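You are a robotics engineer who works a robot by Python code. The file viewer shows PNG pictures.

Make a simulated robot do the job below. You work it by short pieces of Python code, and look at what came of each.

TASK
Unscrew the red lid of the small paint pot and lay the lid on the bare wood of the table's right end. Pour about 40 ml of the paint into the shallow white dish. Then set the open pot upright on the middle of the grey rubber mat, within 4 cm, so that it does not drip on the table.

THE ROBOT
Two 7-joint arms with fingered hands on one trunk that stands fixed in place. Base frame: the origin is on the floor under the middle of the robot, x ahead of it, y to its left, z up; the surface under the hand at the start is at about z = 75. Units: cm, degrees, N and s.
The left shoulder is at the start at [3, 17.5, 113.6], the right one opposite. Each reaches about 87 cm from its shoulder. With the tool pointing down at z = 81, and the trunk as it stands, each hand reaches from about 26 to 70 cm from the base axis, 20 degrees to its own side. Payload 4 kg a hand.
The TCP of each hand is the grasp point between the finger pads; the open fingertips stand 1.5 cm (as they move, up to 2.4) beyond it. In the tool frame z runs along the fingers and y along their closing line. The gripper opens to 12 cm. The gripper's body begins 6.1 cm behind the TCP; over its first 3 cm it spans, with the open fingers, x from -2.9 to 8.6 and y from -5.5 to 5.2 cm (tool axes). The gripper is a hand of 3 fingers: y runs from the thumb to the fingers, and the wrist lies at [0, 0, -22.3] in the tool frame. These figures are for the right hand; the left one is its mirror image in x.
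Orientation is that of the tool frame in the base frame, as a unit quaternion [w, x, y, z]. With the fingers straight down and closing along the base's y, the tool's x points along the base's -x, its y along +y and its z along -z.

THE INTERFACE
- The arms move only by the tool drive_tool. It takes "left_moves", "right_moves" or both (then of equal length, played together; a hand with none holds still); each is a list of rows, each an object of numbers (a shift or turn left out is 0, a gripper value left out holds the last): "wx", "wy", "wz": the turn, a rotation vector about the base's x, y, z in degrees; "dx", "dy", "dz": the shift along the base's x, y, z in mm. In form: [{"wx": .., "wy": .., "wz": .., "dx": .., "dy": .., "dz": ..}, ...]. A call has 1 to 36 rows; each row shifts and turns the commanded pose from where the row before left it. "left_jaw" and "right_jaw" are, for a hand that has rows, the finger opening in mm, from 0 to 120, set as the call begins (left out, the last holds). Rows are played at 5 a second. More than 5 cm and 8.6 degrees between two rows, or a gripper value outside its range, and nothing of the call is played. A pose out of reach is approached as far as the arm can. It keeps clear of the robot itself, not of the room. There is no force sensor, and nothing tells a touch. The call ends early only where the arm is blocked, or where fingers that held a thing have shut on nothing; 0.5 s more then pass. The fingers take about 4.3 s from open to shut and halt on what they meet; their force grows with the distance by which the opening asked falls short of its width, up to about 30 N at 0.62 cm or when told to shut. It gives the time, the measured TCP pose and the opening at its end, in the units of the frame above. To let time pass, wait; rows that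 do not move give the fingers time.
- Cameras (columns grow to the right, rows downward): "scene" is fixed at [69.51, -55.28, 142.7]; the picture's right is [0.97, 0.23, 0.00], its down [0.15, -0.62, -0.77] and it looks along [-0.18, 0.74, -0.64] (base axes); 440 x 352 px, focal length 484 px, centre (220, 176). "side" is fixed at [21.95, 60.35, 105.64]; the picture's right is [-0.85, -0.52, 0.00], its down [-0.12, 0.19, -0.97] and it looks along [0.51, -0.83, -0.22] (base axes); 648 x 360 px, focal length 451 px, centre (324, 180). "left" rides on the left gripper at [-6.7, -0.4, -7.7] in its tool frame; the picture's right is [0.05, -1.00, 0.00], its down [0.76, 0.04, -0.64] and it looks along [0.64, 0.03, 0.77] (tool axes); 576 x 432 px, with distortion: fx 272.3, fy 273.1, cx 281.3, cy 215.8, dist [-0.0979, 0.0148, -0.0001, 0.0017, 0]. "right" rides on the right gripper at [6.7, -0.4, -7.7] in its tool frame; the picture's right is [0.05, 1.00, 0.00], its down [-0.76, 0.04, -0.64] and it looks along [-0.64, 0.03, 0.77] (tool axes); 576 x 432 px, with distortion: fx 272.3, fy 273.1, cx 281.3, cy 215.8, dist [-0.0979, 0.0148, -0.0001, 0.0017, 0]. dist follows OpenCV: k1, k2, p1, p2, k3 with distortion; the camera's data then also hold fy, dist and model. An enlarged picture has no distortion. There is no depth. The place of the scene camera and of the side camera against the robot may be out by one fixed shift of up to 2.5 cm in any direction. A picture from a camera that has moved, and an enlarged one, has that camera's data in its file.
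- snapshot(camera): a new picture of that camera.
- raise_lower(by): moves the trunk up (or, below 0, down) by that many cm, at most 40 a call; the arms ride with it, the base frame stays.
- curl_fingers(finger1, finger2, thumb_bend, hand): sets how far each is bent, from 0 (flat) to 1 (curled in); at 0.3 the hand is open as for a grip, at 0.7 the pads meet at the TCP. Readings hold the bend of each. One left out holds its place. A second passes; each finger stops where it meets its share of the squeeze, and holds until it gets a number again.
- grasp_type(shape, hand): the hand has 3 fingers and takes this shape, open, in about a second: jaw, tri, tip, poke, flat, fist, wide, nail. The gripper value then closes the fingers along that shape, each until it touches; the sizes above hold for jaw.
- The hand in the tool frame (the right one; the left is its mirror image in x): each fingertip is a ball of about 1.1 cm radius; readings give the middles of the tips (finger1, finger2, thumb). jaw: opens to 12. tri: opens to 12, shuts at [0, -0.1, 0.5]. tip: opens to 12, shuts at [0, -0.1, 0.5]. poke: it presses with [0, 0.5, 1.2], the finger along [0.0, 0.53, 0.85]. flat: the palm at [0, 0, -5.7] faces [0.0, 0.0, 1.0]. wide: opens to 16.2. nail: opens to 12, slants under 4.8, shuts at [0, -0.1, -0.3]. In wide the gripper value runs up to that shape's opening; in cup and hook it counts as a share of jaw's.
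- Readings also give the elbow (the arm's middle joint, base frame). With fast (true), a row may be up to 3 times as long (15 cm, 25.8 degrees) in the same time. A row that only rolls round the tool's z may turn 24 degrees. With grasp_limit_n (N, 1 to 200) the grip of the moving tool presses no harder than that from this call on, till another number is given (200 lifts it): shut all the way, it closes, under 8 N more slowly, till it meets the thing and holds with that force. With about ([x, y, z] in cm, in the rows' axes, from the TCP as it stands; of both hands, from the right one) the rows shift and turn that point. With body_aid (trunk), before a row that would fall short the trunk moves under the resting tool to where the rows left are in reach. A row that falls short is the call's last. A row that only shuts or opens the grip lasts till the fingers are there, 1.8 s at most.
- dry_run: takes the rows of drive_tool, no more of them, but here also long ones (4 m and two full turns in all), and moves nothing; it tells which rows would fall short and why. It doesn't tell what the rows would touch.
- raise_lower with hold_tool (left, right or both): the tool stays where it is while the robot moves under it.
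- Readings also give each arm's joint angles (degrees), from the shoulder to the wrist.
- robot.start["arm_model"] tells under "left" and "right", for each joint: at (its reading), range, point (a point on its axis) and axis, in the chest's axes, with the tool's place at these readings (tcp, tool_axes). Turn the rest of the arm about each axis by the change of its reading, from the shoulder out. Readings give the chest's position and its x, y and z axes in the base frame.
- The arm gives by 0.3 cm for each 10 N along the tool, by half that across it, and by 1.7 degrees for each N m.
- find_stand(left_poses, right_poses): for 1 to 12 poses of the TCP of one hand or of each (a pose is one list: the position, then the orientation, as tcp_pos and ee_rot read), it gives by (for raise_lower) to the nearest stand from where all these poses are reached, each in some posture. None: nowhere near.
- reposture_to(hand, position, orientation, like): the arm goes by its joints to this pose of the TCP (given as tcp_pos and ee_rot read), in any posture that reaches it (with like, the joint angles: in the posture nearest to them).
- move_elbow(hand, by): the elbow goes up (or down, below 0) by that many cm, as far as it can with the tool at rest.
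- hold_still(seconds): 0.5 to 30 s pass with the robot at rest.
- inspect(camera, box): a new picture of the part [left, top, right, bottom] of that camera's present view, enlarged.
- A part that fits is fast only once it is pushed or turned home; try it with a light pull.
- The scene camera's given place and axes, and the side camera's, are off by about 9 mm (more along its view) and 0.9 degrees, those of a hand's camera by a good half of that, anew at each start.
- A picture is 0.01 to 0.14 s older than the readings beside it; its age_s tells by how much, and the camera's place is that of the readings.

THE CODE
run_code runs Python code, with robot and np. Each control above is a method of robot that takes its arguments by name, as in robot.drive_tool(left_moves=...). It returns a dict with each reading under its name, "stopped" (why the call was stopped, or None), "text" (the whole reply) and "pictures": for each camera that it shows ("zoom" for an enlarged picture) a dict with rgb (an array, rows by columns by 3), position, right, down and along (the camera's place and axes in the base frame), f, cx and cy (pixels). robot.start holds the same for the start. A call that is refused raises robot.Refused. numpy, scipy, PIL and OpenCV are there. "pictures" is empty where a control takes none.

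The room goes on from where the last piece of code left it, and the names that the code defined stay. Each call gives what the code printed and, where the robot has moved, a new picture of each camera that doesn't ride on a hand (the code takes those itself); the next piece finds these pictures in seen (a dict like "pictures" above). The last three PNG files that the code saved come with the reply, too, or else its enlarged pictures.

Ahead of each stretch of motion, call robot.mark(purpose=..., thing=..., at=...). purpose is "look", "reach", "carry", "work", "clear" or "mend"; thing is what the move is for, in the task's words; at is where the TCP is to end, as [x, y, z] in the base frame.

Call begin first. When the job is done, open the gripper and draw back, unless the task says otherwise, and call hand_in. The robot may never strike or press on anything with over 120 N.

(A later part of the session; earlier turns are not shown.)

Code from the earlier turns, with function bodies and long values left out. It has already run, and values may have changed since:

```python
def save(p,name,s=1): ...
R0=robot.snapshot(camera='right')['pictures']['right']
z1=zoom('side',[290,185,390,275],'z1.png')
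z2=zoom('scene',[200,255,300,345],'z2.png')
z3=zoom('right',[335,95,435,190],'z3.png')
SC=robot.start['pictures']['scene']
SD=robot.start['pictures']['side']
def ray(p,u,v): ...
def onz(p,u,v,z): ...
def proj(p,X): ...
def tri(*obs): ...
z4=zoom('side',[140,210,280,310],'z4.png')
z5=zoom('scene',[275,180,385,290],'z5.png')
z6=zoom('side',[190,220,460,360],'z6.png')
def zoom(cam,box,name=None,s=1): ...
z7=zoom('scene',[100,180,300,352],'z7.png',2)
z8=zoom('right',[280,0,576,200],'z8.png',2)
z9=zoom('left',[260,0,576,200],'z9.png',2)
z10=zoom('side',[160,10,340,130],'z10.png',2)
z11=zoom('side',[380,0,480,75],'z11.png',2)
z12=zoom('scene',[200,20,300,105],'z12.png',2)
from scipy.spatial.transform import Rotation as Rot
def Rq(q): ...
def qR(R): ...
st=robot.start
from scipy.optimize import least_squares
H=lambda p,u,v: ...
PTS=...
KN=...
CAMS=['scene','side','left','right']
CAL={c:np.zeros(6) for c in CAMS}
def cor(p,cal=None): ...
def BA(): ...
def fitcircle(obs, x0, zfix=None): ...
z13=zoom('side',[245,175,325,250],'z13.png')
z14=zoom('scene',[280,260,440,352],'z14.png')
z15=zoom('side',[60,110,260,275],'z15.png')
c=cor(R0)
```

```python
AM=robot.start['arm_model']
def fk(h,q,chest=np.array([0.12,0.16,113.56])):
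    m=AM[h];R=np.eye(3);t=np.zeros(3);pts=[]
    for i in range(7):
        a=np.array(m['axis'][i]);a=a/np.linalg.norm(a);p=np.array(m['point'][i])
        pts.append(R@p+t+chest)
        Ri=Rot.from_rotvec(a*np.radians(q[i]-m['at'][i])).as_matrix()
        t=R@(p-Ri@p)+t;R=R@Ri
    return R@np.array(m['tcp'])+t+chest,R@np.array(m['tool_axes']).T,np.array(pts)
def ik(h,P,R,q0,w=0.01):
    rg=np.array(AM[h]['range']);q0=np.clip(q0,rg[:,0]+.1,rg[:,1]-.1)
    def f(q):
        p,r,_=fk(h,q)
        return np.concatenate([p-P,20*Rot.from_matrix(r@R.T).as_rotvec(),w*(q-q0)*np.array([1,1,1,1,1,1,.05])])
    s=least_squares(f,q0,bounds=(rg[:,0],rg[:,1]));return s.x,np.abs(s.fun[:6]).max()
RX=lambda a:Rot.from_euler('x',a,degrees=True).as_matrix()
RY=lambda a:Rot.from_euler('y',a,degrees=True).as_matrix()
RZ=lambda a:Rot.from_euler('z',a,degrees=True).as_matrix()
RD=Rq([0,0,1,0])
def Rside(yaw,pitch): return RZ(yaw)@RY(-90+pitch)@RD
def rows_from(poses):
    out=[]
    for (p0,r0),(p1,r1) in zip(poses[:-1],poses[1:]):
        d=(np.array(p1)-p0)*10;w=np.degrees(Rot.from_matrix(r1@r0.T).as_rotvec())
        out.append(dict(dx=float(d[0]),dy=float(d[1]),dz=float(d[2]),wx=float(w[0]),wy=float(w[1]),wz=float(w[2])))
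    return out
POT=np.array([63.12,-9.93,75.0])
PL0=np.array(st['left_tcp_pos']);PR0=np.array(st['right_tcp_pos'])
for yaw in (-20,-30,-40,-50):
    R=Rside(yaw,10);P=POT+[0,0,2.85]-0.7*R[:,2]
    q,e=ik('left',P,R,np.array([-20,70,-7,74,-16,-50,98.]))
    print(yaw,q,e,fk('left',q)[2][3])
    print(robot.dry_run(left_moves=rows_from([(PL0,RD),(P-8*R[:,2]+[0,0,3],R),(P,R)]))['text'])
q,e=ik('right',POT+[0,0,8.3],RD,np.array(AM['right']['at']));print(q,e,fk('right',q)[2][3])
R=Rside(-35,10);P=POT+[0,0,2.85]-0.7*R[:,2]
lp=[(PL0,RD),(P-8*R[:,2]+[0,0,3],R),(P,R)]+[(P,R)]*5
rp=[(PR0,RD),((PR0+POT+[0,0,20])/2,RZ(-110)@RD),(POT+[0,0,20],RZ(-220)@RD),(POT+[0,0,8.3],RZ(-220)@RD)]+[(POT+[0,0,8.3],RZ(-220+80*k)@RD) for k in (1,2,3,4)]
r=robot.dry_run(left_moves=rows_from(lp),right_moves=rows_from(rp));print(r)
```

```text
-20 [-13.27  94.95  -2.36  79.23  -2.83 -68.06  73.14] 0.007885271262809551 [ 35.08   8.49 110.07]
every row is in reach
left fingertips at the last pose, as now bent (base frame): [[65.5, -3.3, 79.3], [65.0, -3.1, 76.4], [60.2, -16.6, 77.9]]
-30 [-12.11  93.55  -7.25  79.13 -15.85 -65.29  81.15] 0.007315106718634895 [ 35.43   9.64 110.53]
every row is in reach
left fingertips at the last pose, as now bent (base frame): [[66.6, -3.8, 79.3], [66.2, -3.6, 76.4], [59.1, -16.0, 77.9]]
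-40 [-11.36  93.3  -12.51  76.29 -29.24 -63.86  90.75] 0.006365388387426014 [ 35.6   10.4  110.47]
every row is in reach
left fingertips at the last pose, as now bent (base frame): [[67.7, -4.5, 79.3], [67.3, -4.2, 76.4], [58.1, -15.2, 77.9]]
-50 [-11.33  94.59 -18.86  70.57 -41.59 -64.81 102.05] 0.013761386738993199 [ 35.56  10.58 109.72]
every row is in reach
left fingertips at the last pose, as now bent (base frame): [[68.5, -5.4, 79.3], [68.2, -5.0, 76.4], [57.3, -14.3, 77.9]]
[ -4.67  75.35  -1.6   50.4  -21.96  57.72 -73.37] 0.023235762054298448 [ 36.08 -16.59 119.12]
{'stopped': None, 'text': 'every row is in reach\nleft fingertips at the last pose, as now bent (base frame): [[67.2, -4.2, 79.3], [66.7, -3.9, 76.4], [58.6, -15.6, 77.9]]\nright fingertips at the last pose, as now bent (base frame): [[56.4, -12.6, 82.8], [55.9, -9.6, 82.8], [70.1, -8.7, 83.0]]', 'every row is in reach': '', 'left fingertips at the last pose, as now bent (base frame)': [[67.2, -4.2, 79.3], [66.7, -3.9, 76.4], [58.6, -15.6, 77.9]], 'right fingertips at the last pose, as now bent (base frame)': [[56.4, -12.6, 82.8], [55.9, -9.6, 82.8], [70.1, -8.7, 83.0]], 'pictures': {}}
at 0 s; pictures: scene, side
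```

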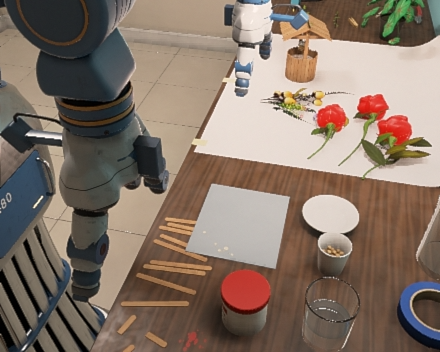

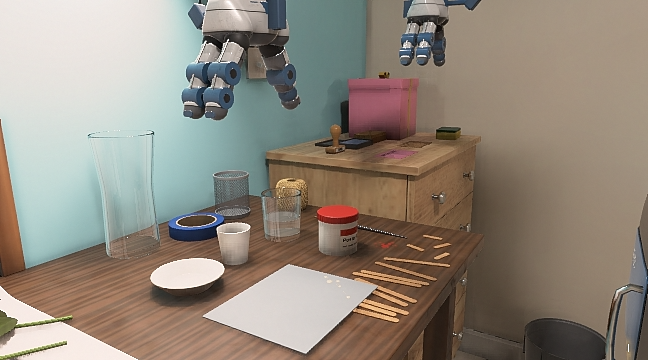

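```python
CMD={'left':(PL0.copy(),RD.copy()),'right':(PR0.copy(),RD.copy())}
def ease(n,a=0.25):
    t=(np.arange(n)+.5)/n;v=np.minimum(1,np.minimum(t,1-t)/a);return np.cumsum(v)/v.sum()
def slerp(R0_,R1_,s): return Rot.from_rotvec(Rot.from_matrix(R1_@R0_.T).as_rotvec()*s).as_matrix()@R0_
def bez(P,s):
    P=[np.array(p,float) for p in P]
    while len(P)>1: P=[a*(1-s)+b*s for a,b in zip(P[:-1],P[1:])]
    return P[0]
def show(r,hs=('left','right')):
    global LAST;LAST=r
    print('t',r['time_s'],'stopped',r['stopped'],'chest',r.get('chest position'))
    for h in hs:
        e=np.degrees(Rot.from_matrix(Rq(r[h+'_ee_rot'])@CMD[h][1].T).as_rotvec())
        print(h,r[h+'_tcp_pos'],'err',np.array(r[h+'_tcp_pos'])-CMD[h][0],e,'w',r[h+'_gripper_width'],'q',r[h+'_joint angles'])
def tips(r,h): return np.array(r[h+'_tcp_pos'])+np.array(r[h+'_fingertips'])@Rq(r[h+'_ee_rot']).T
def go(left=None,right=None,**kw):
    a=dict(kw)
    if left: a['left_moves']=rows_from([CMD['left']]+left)
    if right: a['right_moves']=rows_from([CMD['right']]+right)
    r=robot.drive_tool(**a)
    if left: CMD['left']=(np.array(left[-1][0]),left[-1][1])
    if right: CMD['right']=(np.array(right[-1][0]),right[-1][1])
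    show(r)
    if r['stopped']: print(r['text'])
    return r
def snap(cam,name=None,s=2):
    p=robot.snapshot(camera=cam)['pictures'][cam];p['cam']=cam
    if name: save(p,name,s)
    return p
YAW=-40;RG=Rside(YAW,10)
AP=np.array([np.cos(np.radians(YAW)),np.sin(np.radians(YAW)),0])
PG=POT+[0,0,2.85]-0.7*RG[:,2]
Ppre=PG-6*AP+[0,0,1.8]
Rpre=POT+[0,0,20]
S=ease(18)
lp=[(bez([PL0,Ppre-5*AP+[0,0,5],Ppre],s),slerp(RD,RG,s)) for s in S]
rp=[(bez([PR0,Rpre+[0,0,8],Rpre],s),RZ(-232*s)@RD) for s in S]
print(robot.dry_run(left_moves=rows_from([CMD['left']]+lp),right_moves=rows_from([CMD['right']]+rp))['text'])
robot.mark(purpose='reach',thing='small paint pot and its red lid',at=list(map(float,Ppre)))
r=go(lp,rp,left_jaw=100,right_jaw=98)
print(r['text'])
L1=snap('left','L1.png');R1=snap('right','R1.png')
```

```text
every row is in reach
left fingertips at the last pose, as now bent (base frame): [[63.1, -0.7, 81.2], [62.7, -0.4, 78.2], [53.5, -11.4, 79.7]]
right fingertips at the last pose, as now bent (base frame): [[58.4, -15.4, 94.6], [56.6, -13.0, 94.6], [68.7, -5.5, 94.8]]
Traceback (most recent call last):
  File "code10", line 41, in <module>
    r=go(lp,rp,left_jaw=100,right_jaw=98)
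  File "code10", line 21, in go
    r=robot.drive_tool(**a)
Refused: row 3 steps farther than a row can; nothing moved
at 0 s; pictures: scene, side
```

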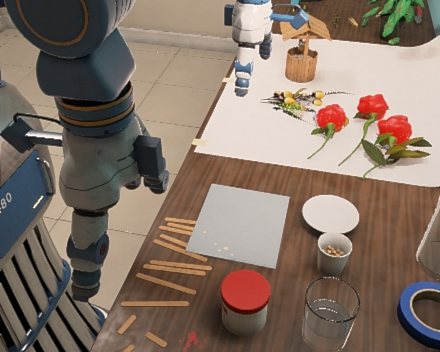

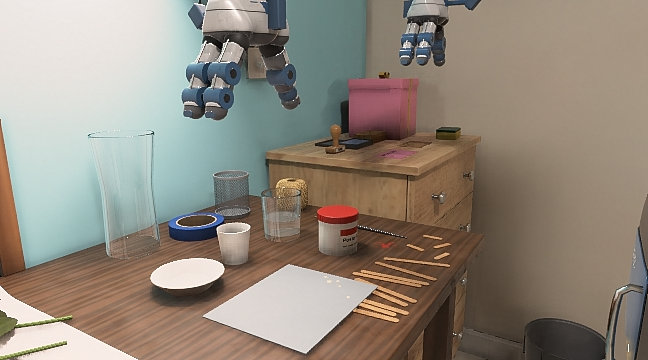

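```python
S=ease(31,0.1);S2=ease(31,0.3)
lp=[(bez([PL0,Ppre-5*AP+[0,0,5],Ppre],s),slerp(RD,RG,s)) for s in S2]
rp=[(bez([PR0,Rpre+[0,0,8],Rpre],s2),RZ(-232*s)@RD) for s,s2 in zip(S,S2)]
print(np.diff(S).max()*232)
robot.mark(purpose='reach',thing='small paint pot and its red lid',at=list(map(float,Ppre)))
r=go(lp,rp,left_jaw=100,right_jaw=98)
print(r['text'])
L1=snap('left','L1.png');R1=snap('right','R1.png')
```

```text
8.314450867052058
t 6.5 stopped None chest [-0.03, -0.12, 113.51]
left [57.97, -5.67, 79.71] err [-0.03 -0.04 -0.06] [-0.04  0.11  0.26] w 9.92 q [-14.3, 87.6, -18.6, 93.2, -27.2, -75.9, 91.0]
right [62.97, -9.95, 95.01] err [-0.15 -0.02  0.01] [ 0.05 -0.15  0.15] w 9.85 q [-25.1, 70.1, -43.4, 52.8, 22.1, 67.8, 139.0]
time_s: 6.5
left_tcp_pos: [57.97, -5.67, 79.71]
left_ee_rot: [0.604, 0.26, 0.721, -0.219]
left_gripper_width: 9.92
left_shape: jaw
left_bend: [0.37, 0.37, 0.37]
left_fingertips: [[-1.56, 6.0, 0.47], [1.56, 5.97, 0.51], [0.02, -6.26, 0.33]]
left_joint angles: [-14.3, 87.6, -18.6, 93.2, -27.2, -75.9, 91.0]
left_elbow: [35.36, 10.12, 114.28]
right_tcp_pos: [62.97, -9.95, 95.01]
right_ee_rot: [-0.001, 0.899, -0.437, 0.001]
right_gripper_width: 9.85
right_shape: jaw
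right_bend: [0.38, 0.38, 0.37]
right_fingertips: [[1.53, 5.9, 0.52], [-1.49, 5.9, 0.49], [0.04, -6.07, 0.39]]
right_joint angles: [-25.1, 70.1, -43.4, 52.8, 22.1, 67.8, 139.0]
right_elbow: [33.29, -9.88, 125.81]
left joints allow a turn about the tool's z of: [310.0, -180.0]
right joints allow a turn about the tool's z of: [40.0, -340.0]
trunk travel left (down, up): [-19.7, 34.3]
chest position: [-0.03, -0.12, 113.51]
chest axes: [[1.0, 0.0, -0.0005], [0.0, 1.0, 0.0], [0.0005, 0.0, 1.0]]
at 6 s; pictures: scene, side, L1.png, R1.png
```

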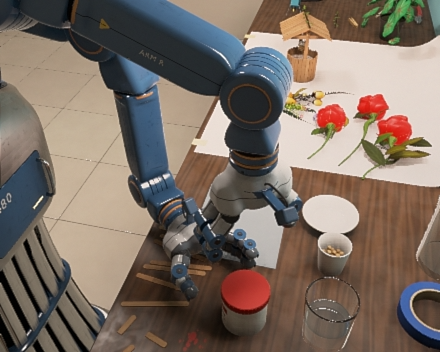

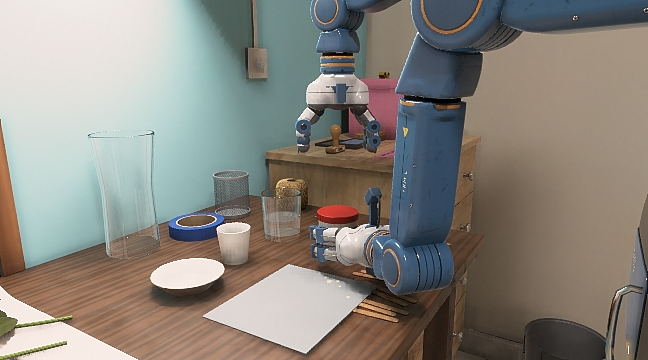

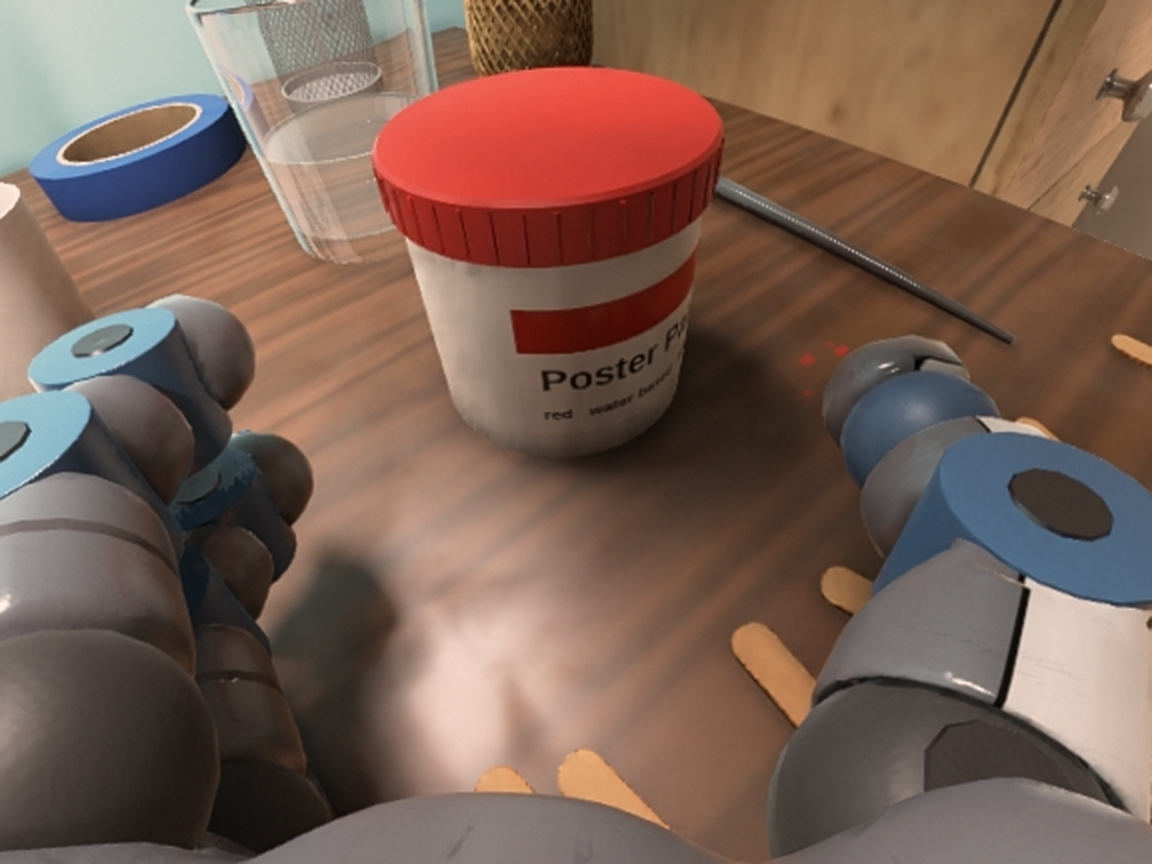

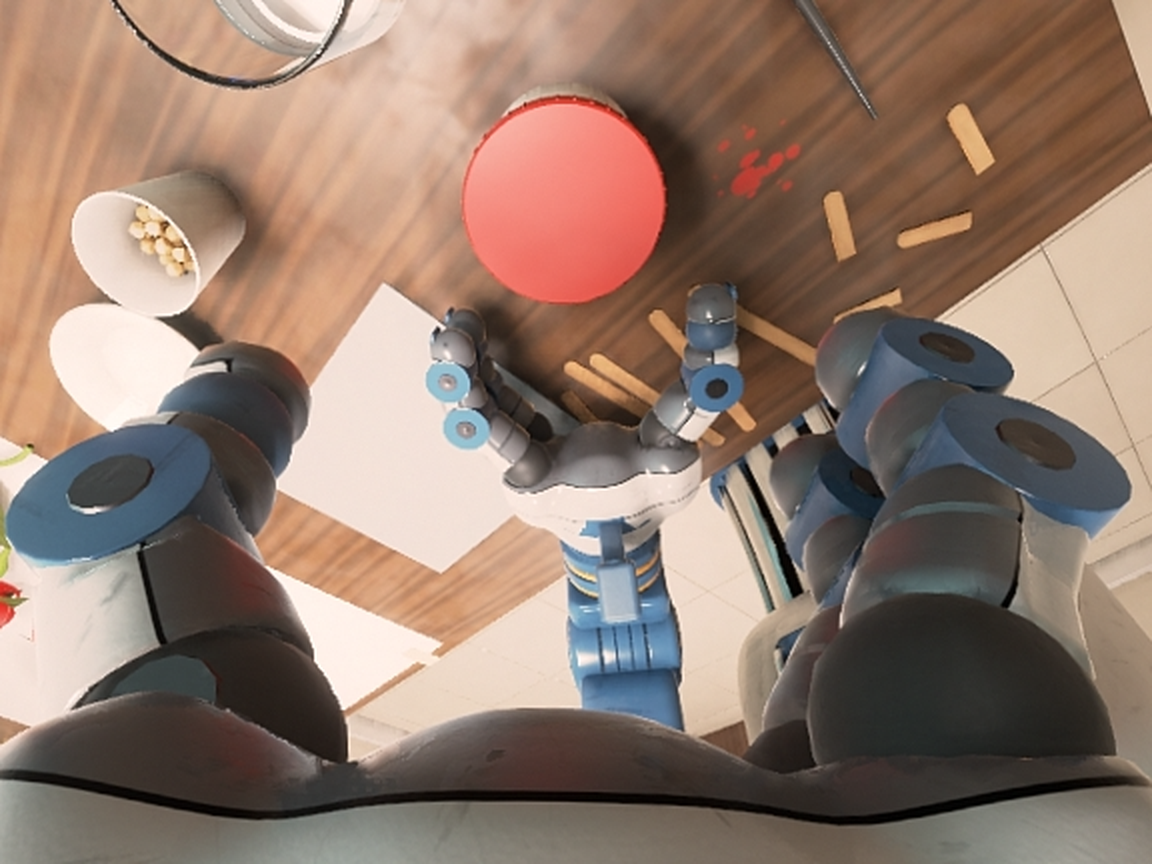

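```python
PTS['FR'].append(H(R1,385,282));PTS['NL'].append(H(R1,441,573));PTS['blot'].append(H(R1,746,182))
PTS['sBf'].append(H(R1,652,311));PTS['sCf'].append(H(R1,591,356));PTS['sDf'].append(H(R1,566,364))
PTS['sBf'].append(H(L1,742,623));PTS['sCf'].append(H(L1,570,751));PTS['sDf'].append(H(L1,488,768))
PTS['brush']=[H(R1,876,118),H(L1,1013,341),H(z8,115,369),(z1,593,212)]
TL=tips(r,'left');TR=tips(r,'right');print(TL,TR)
print(proj(cor(R1),TL)*2,proj(cor(L1),TL)*2,proj(cor(R1),TR)*2)
print(proj(R1,TL)*2,proj(L1,TL)*2,proj(R1,TR)*2)
z16=zoom('side',[290,180,410,290],'z16.png',2)
z17=zoom('scene',[155,215,285,340],'z17.png',2)
z18=zoom('right',[195,35,400,280],'z18.png',2)
for z in (z16,z17,z18): print(proj(cor(z),TL)*2)
```

```text
[[ 62.37  -1.52  81.15]
 [ 61.96  -1.23  78.07]
 [ 54.21 -10.69  79.64]] [[ 59.28 -14.8   94.48]
 [ 57.41 -12.42  94.5 ]
 [ 67.77  -6.23  94.64]]
[[452.44 350.91]
 [465.21 327.82]
 [709.74 308.13]] [[197.37 371.65]
 [269.39 494.72]
 [896.63 418.53]] [[870.63 365.08]
 [816.67 478.38]
 [257.13 402.8 ]]
[[455.15 354.11]
 [467.84 330.35]
 [714.93 310.49]] [[231.15 377.46]
 [293.64 492.98]
 [881.79 421.18]] [[885.2  374.95]
 [828.07 488.66]
 [257.78 413.72]]
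[[431.92 337.59]
 [440.86 456.26]
 [867.67 342.35]]
[[614.45 215.27]
 [598.58 272.52]
 [269.04 436.08]]
[[330.16 511.64]
 [351.82 472.37]
 [769.19 438.1 ]]
at 6 s; pictures: z16.png, z17.png, z18.png
```

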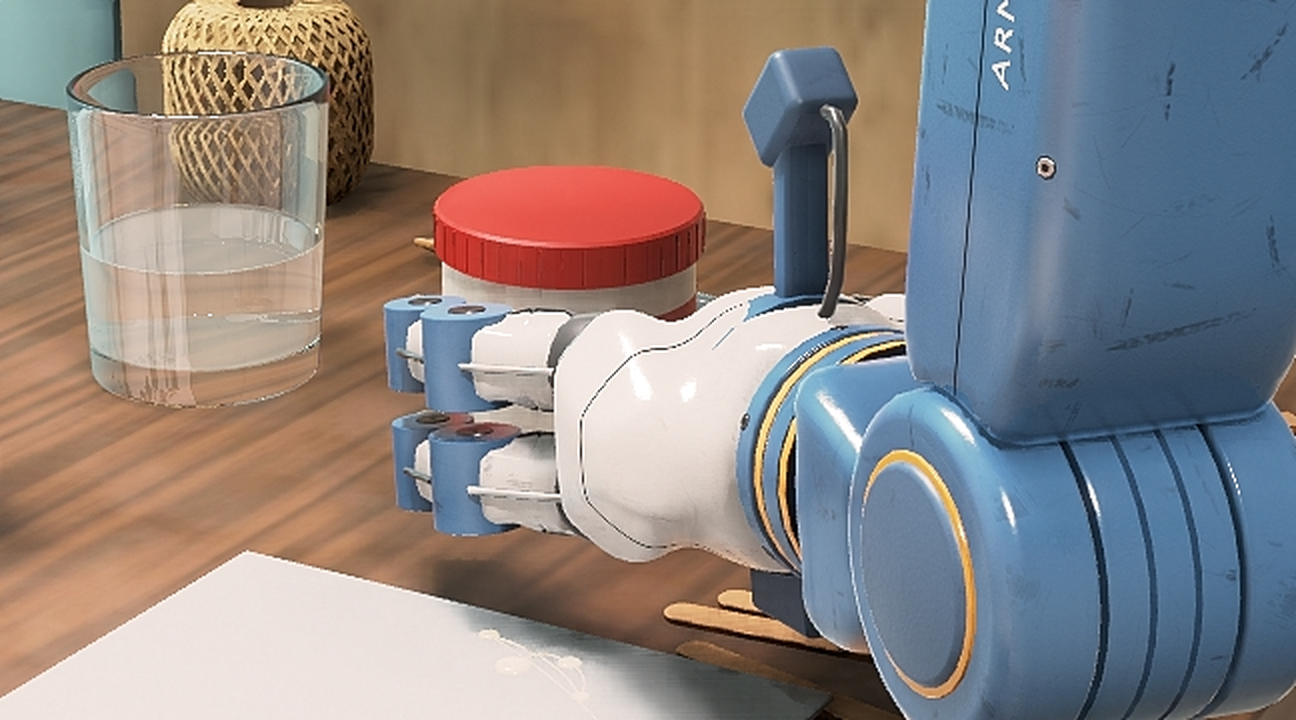

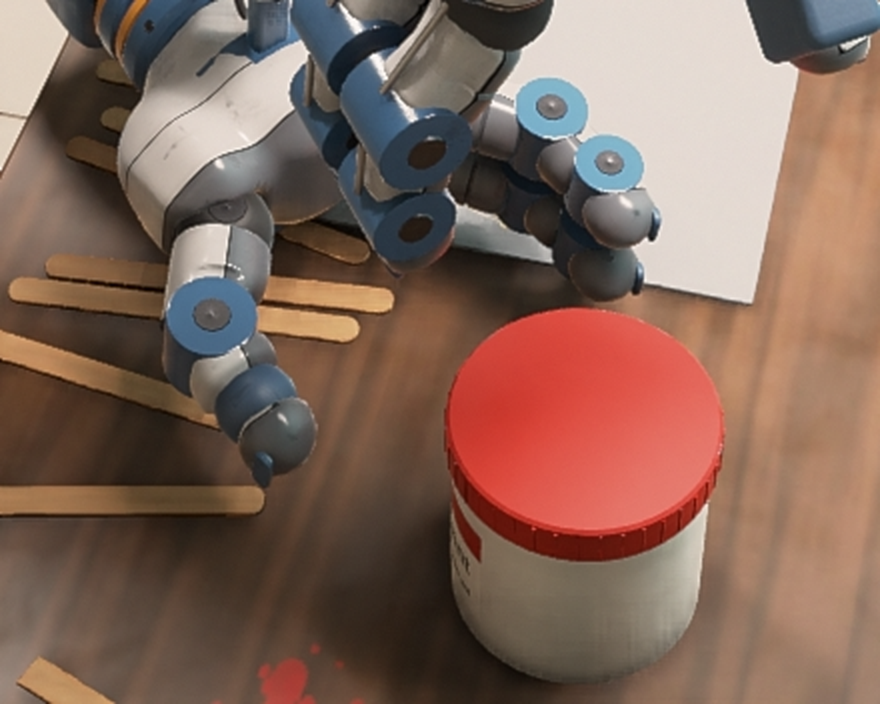

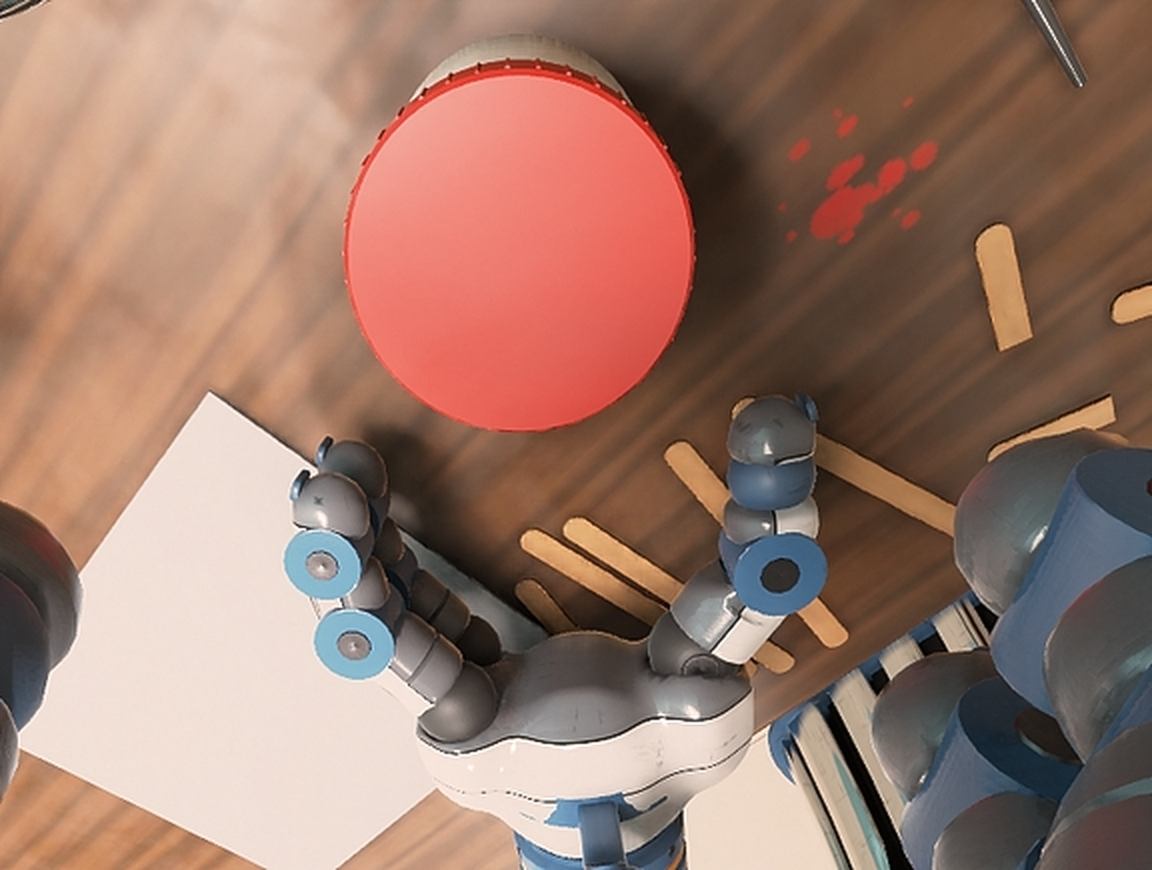

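```python
KN+=[(TL[0],H(z17,620,216)),(TL[1],H(z17,603,269)),(TL[2],H(z17,278,436)),(TL[0],H(z18,332,509)),(TL[1],H(z18,353,472)),(TL[2],H(z18,771,436))]
KN+=[(TL[0],H(L1,195,356)),(TL[1],H(L1,264,480)),(TL[2],H(L1,896,404)),(TR[0],H(R1,877,366)),(TR[1],H(R1,817,478)),(TR[2],H(R1,243,402))]
BA()
print('lid top',fitcircle([(z1,[(235,106),(316,81),(397,105),(316,129)]),(z2,[(109,130),(204,58),(299,135),(204,211)]),(z18,np.array([(348,255),(520,74),(690,250),(522,430)])/2),(L1,np.array([(377,150),(570,68),(720,128),(530,204)])/2)],[63,-10,82,3.7]))
for o in [(z18,np.array([(348,255),(520,74),(690,250),(522,430)])/2),(L1,np.array([(377,150),(570,68),(720,128),(530,204)])/2)]: print(fitcircle([o],[63,-10,82,3.7],82.45))
print('lid bottom',fitcircle([(z1,[(233,128),(316,157),(399,128),(260,150),(370,151)]),(z2,[(204,234),(150,220),(255,222)]),(L1,np.array([(530,267),(445,256),(650,246)])/2)],[63,-10,81,3.7]))
print('pot base',fitcircle([(z1,[(240,258),(316,284),(392,256),(270,278),(360,279)]),(z2,[(200,319),(150,305),(250,304)]),(L1,np.array([(560,458),(490,440),(640,436)])/2)],[63,-10,75,3.5]))
def T2(*o): return tri(*[(cor(p),u,v) for p,u,v in o])
Rl=Rq(r['left_ee_rot']);Pl=np.array(r['left_tcp_pos'])
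for n,o in [('distal cap',[H(z16,425,301),H(z17,610,161),H(z18,322,566)]),('mid cap',[H(z16,467,310),H(z17,552,105),H(z18,353,646)]),('thumb cap',[H(z17,211,314),H(z18,780,574)])]:
    X,e=T2(*o);print(n,X,e,(X-Pl)@Rl)
for n,(u,v) in [('cam front',(752,112)),('cam low',(780,163)),('cam top',(805,48)),('box front',(775,612))]:
    o,d=ray(cor(z16),u/2,v/2);o=(o-Pl)@Rl;d=d@Rl;print(n,o+d*((0.0-o[1])/d[1]),o+d*((0.6-o[1])/d[1]))
```

```text
rms 0.5341136409084355
scene [ 0.33  0.19 -1.25  0.5  -0.04 -0.14]
side [-0.62 -1.43  1.06 -0.12 -0.19  0.34]
left [ 0.17  0.27  0.76 -0.05 -0.07 -0.05]
right [ 0.08  0.34 -0.21  0.44  0.09 -0.15]
NR [49.59  1.02 75.4 ]
NL [49.54 21.02 75.31]
FR [66.49  0.99 75.22]
FL [66.49 20.96 75.12]
sAn [ 42.48 -12.63  75.15]
sAf [53.57 -9.84 75.13]
sBn [42.77 -6.19 75.16]
sBf [54.08 -7.48 75.14]
sCn [43.25 -4.04 75.15]
sCf [54.63 -3.03 75.16]
sDn [44.04 -2.81 75.16]
sDf [55.41 -1.63 75.15]
sZn [43.13  8.4  75.13]
blot [ 55.82 -15.57  75.13]
lid [62.98 -9.96 82.29]
brush [ 53.74 -21.63  75.15]
lid top (array([ 63.03, -10.01,  82.36,   3.74]), 0.72)
(array([ 63.05, -10.05,  82.  ,   3.71]), 0.14)
(array([62.79, -9.78, 82.  ,  3.66]), 0.55)
lid bottom (array([ 62.99, -10.01,  81.14,   3.88]), 0.37)
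pot base (array([ 63.  , -10.03,  74.99,   3.63]), 0.68)
distal cap [61.91 -0.7  82.42] [0.01, 0.01, 0.01] [-2.65  6.34 -0.62]
mid cap [59.83  0.65 82.94] [0.03, 0.01, 0.02] [-2.73  6.04 -3.14]
thumb cap [51.8  -8.55 81.62] [0.03, 0.03] [-1.36 -6.16 -3.19]
cam front [-7.42  0.   -7.57] [-7.58  0.6  -8.96]
cam low [-6.33  0.   -9.04] [ -6.51   0.6  -10.4 ]
cam top [ -9.13   0.   -10.81] [ -9.25   0.6  -12.13]
box front [ 4.77  0.   -7.19] [ 4.35  0.6  -8.59]
at 6 s; pictures: none, as the robot has not moved
```

```python
POT=np.array([63.0,-10.02,75.0])
RG=Rside(YAW,11)
PG=POT+[0,0,2.93]-0.15*RG[:,2]
p0,r0=CMD['left']
lp=[(bez([p0,PG-2.5*AP+[0,0,0.6],PG],s),slerp(r0,RG,s)) for s in ease(7,0.4)]
robot.mark(purpose='reach',thing='small paint pot',at=list(map(float,PG)))
r=go(lp,left_jaw=84)
print(tips(r,'left'))
L2=snap('left','L2.png')
z19=zoom('side',[280,185,380,275],'z19.png',2)
z20=zoom('scene',[180,245,300,352],'z20.png',2)
```

```text
t 8.8 stopped None chest [0.08, 0.03, 113.6]
left [62.97, -10.13, 78.0] err [ 0.08 -0.2   0.04] [ 0.12 -0.08  0.1 ] w 8.5 q [-15.4, 94.1, -17.2, 75.6, -25.7, -63.8, 94.8]
right [62.96, -9.97, 95.01] err [-0.16 -0.04  0.01] [ 0.05 -0.15  0.15] w 9.85 q [-25.1, 70.1, -43.4, 52.9, 22.1, 67.6, 138.9]
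[[ 66.95  -6.59  79.41]
 [ 66.49  -6.29  76.46]
 [ 59.7  -14.5   77.93]]
at 9 s; pictures: scene, side, L2.png, z19.png, z20.png
```

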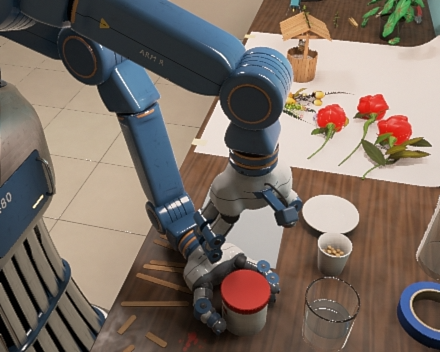

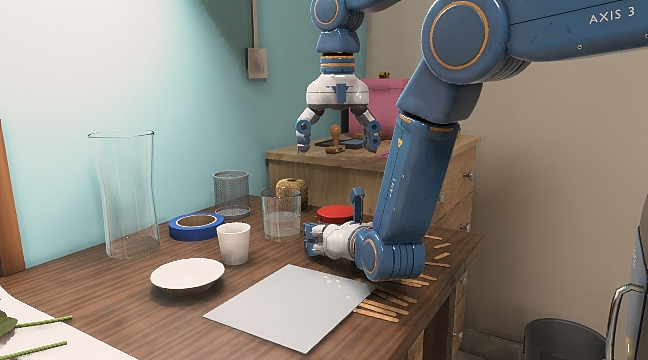

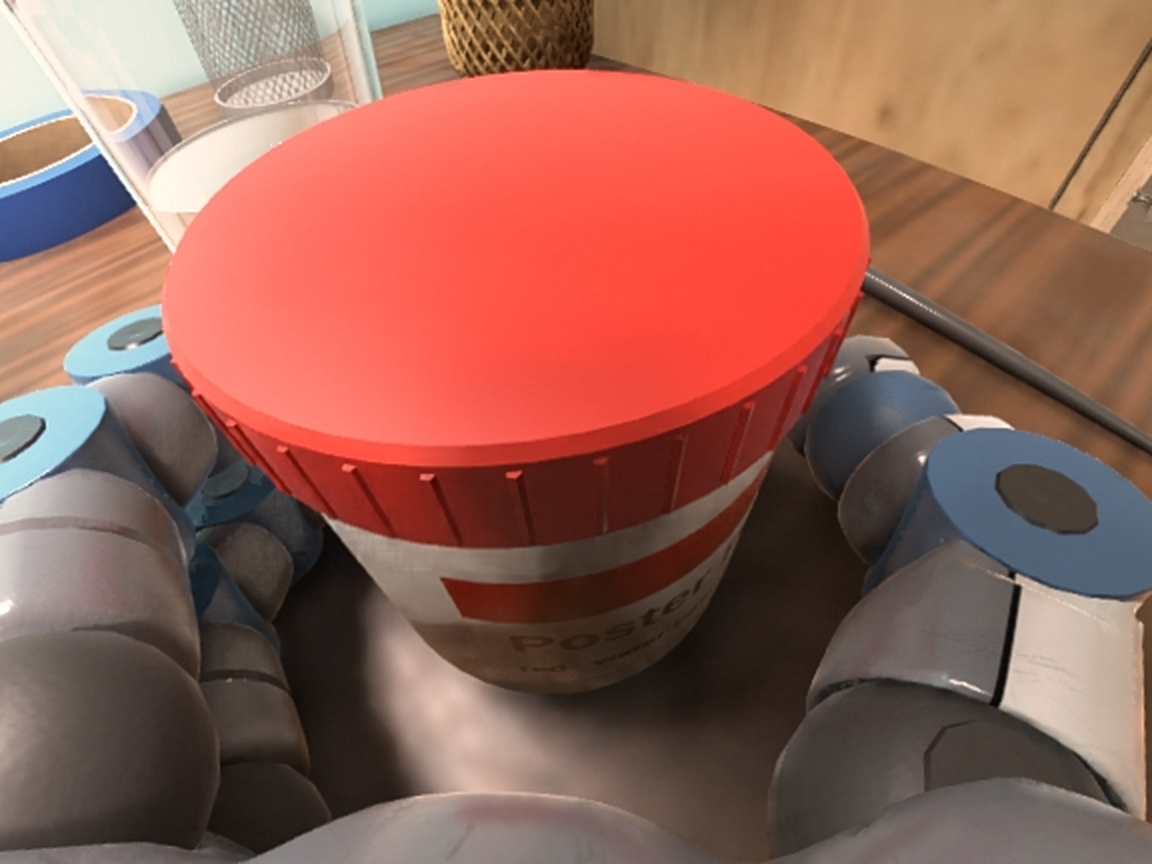

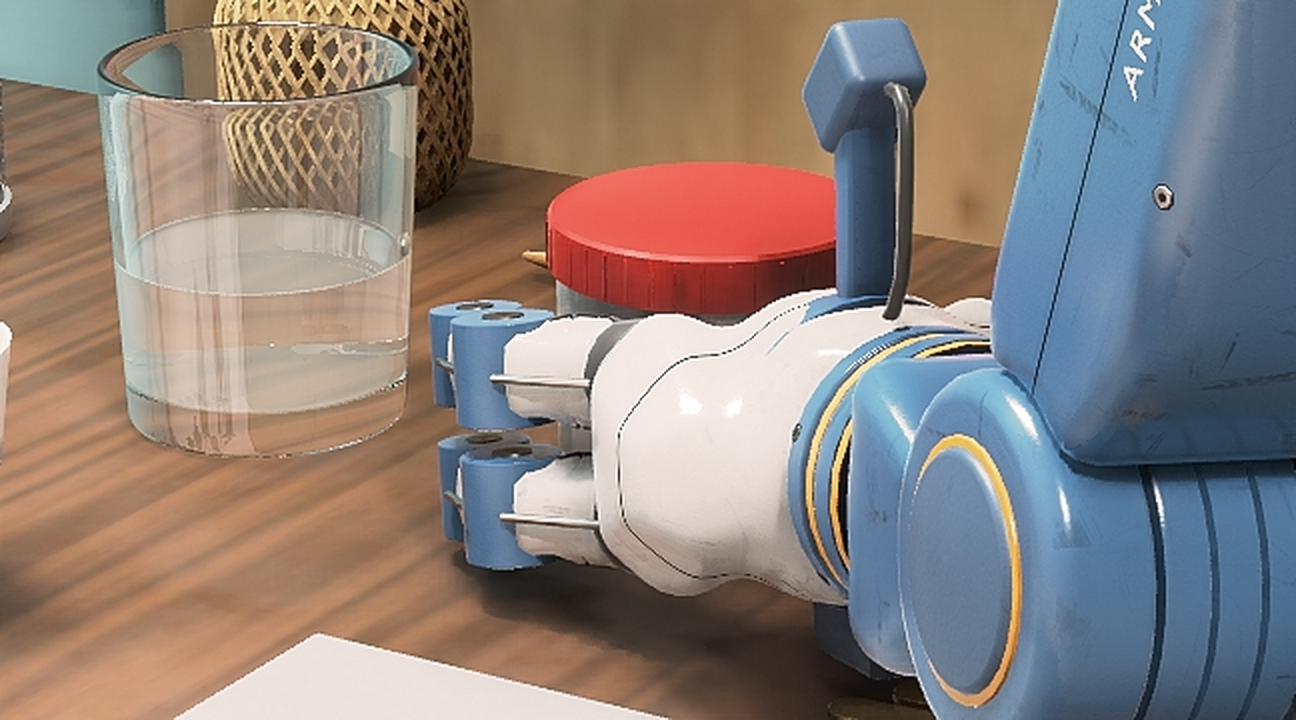

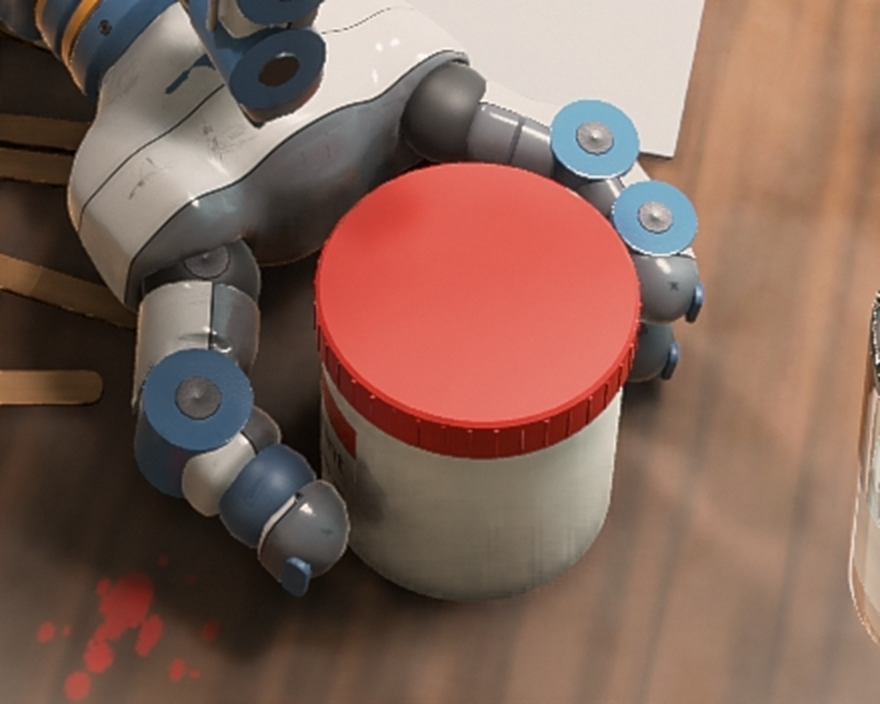

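```python
p0,r0=CMD['left']
robot.mark(purpose='reach',thing='small paint pot',at=list(map(float,p0)))
r=go([(p0,r0)],left_jaw=0)
print(tips(r,'left'),r['left_fingertips'],r['left_bend'])
L3=snap('left','L3.png')
z21=zoom('scene',[180,245,300,352],'z21.png',2)
z22=zoom('right',[195,25,400,230],'z22.png',2)
```

```text
t 10.4 stopped None chest [0.08, 0.03, 113.6]
left [62.97, -10.15, 77.99] err [ 0.08 -0.22  0.03] [ 0.16 -0.02  0.29] w 6.37 q [-15.4, 94.1, -17.2, 75.6, -25.7, -63.7, 94.7]
right [62.96, -9.97, 95.01] err [-0.16 -0.04  0.01] [ 0.05 -0.15  0.15] w 9.85 q [-25.1, 70.1, -43.4, 52.9, 22.1, 67.6, 138.9]
[[ 66.33  -7.24  79.39]
 [ 65.99  -6.84  76.43]
 [ 60.44 -13.62  77.96]] [[-1.5, 4.39, 0.44], [1.5, 4.47, 0.51], [-0.03, -4.29, 0.27]] [0.48, 0.48, 0.49]
at 10 s; pictures: scene, side, L3.png, z21.png, z22.png
```

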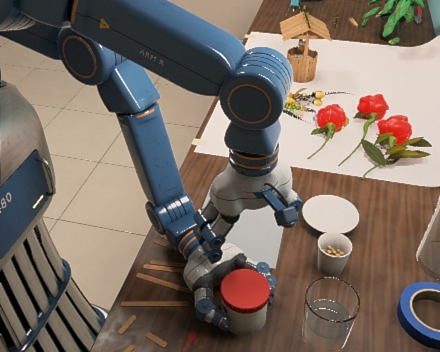

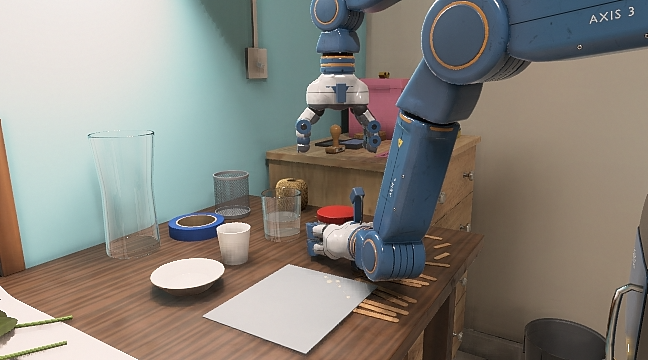

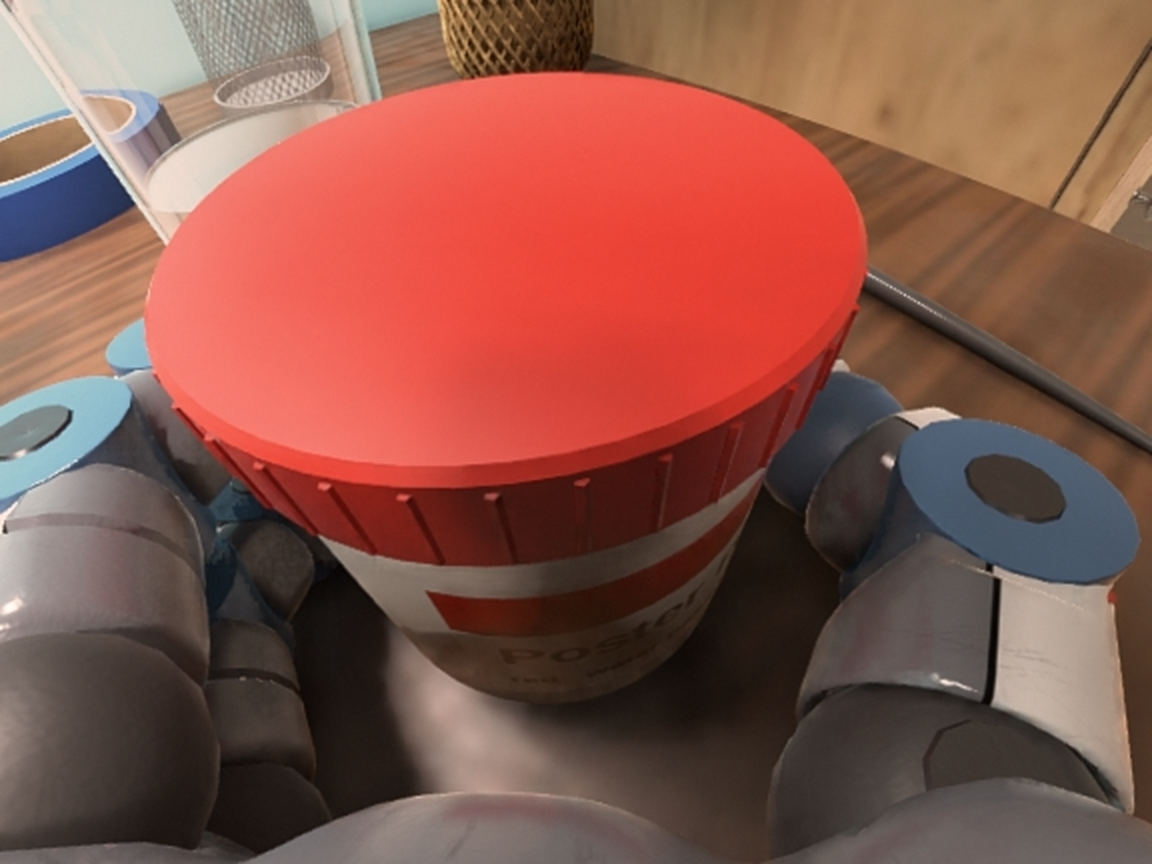

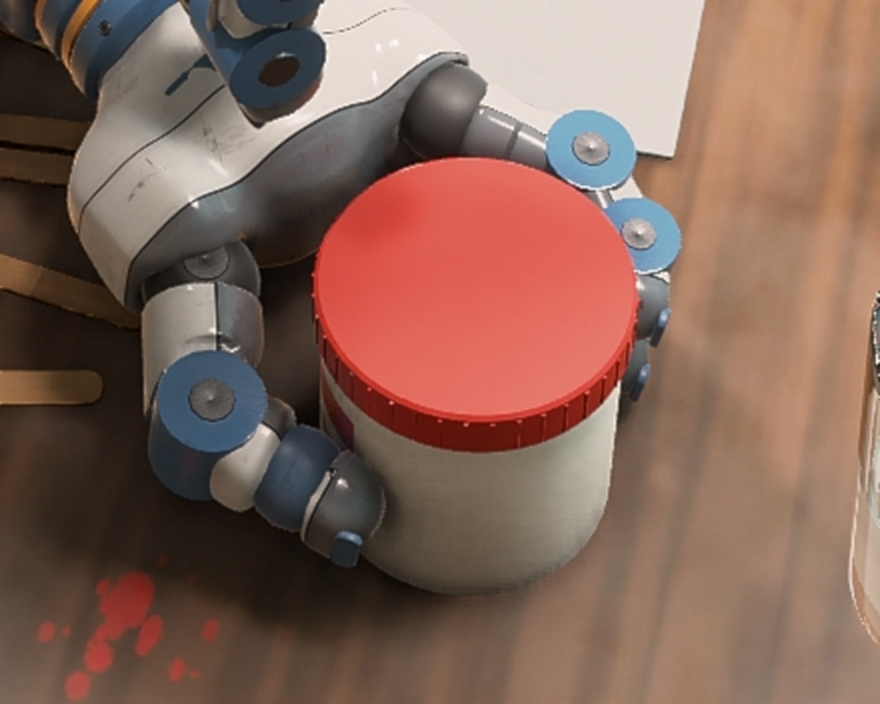

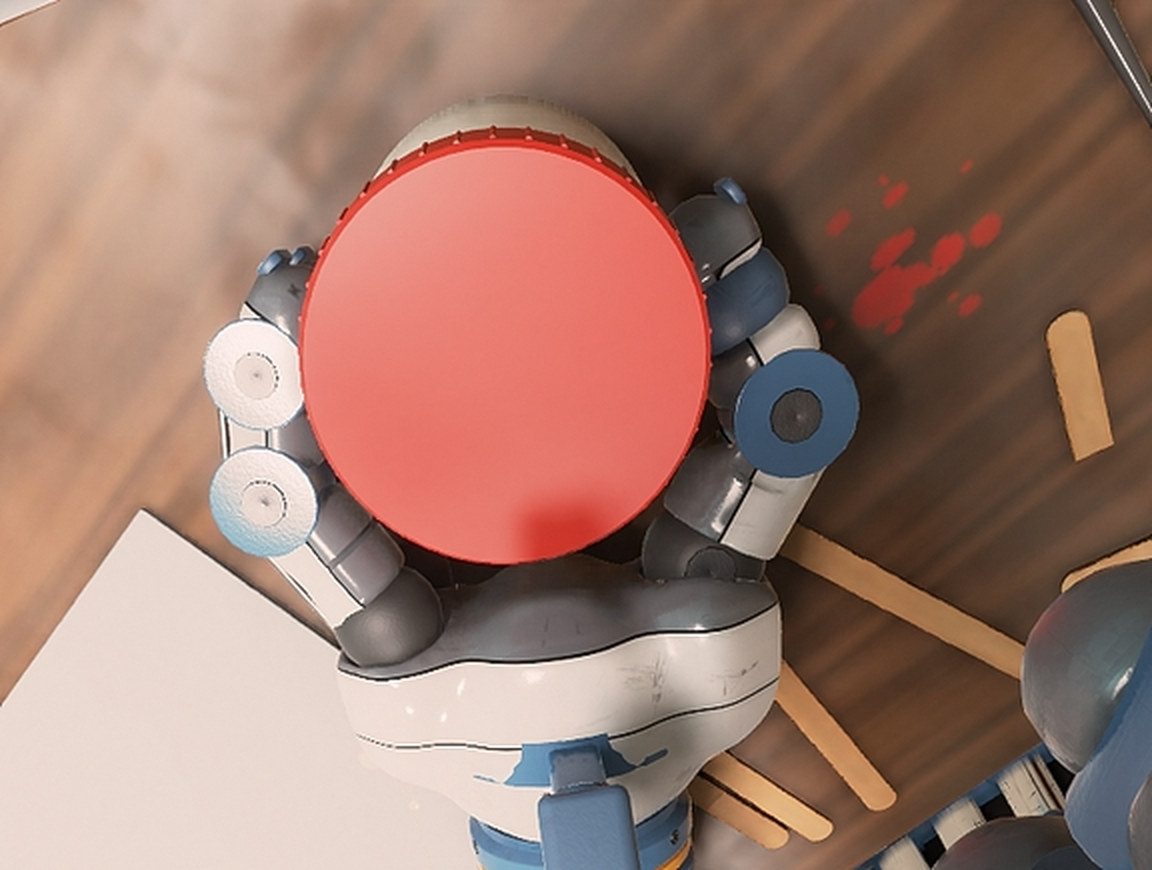

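```python
o1=(z22,np.array([(306,355),(500,145),(704,345),(510,562)])/2)
o2=(z21,np.array([(318,285),(475,158),(634,290),(476,415)])/2)
print(fitcircle([o1,o2],[63,-10,82,3.7]),fitcircle([o1],[63,-10,82,3.7],82.36),fitcircle([o2],[63,-10,82,3.7],82.36))
print('caps',T2(H(z21,638,232),H(z22,257,375)),T2(H(z21,591,147),H(z22,265,503)))
LID=fitcircle([o1,o2],[63,-10,82,3.7],82.36)[0][:2]
def lidpose(a,z):
    R=RZ(a)@RD;return np.array([LID[0],LID[1],z])-0.05*R[:,1],R
A0=-245
p0,_=CMD['right'];p1,_=lidpose(A0,82.4)
rp=[(p0+(p1-p0)*s,RZ(-232+(A0+232)*s)@RD) for s in ease(10,0.45)]
robot.mark(purpose='reach',thing='red lid',at=list(map(float,p1)))
r=go(None,rp,right_jaw=88)
print(tips(r,'right'),r['right joints allow a turn about the tool\'s z of'])
L4=snap('left','L4.png');R4=snap('right','R4.png')
z23=zoom('side',[280,165,380,265],'z23.png',2)
```

```text
(array([62.95, -9.89, 82.38,  3.71]), 0.55) (array([62.95, -9.89, 82.01,  3.71]), 0.76) (array([62.94, -9.87, 82.  ,  3.71]), 0.04)
caps (array([66.34, -6.25, 80.78]), [0.02, 0.02]) (array([64.8 , -4.35, 81.33]), [0.01, 0.01])
t 13.5 stopped None chest [0.08, 0.03, 113.6]
left [62.97, -10.13, 78.0] err [ 0.08 -0.2   0.04] [ 0.16 -0.02  0.29] w 6.36 q [-15.4, 94.1, -17.2, 75.7, -25.7, -63.7, 94.7]
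right [62.95, -9.88, 82.64] err [-0.04 -0.02  0.24] [0.06 0.1  0.42] w 8.82 q [-20.2, 82.3, -42.4, 50.3, 26.8, 57.9, 150.2]
[[ 58.66 -13.57  82.16]
 [ 57.42 -10.81  82.16]
 [ 68.03  -7.46  82.33]] [30.0, -350.0]
at 14 s; pictures: scene, side, L4.png, R4.png, z23.png
```

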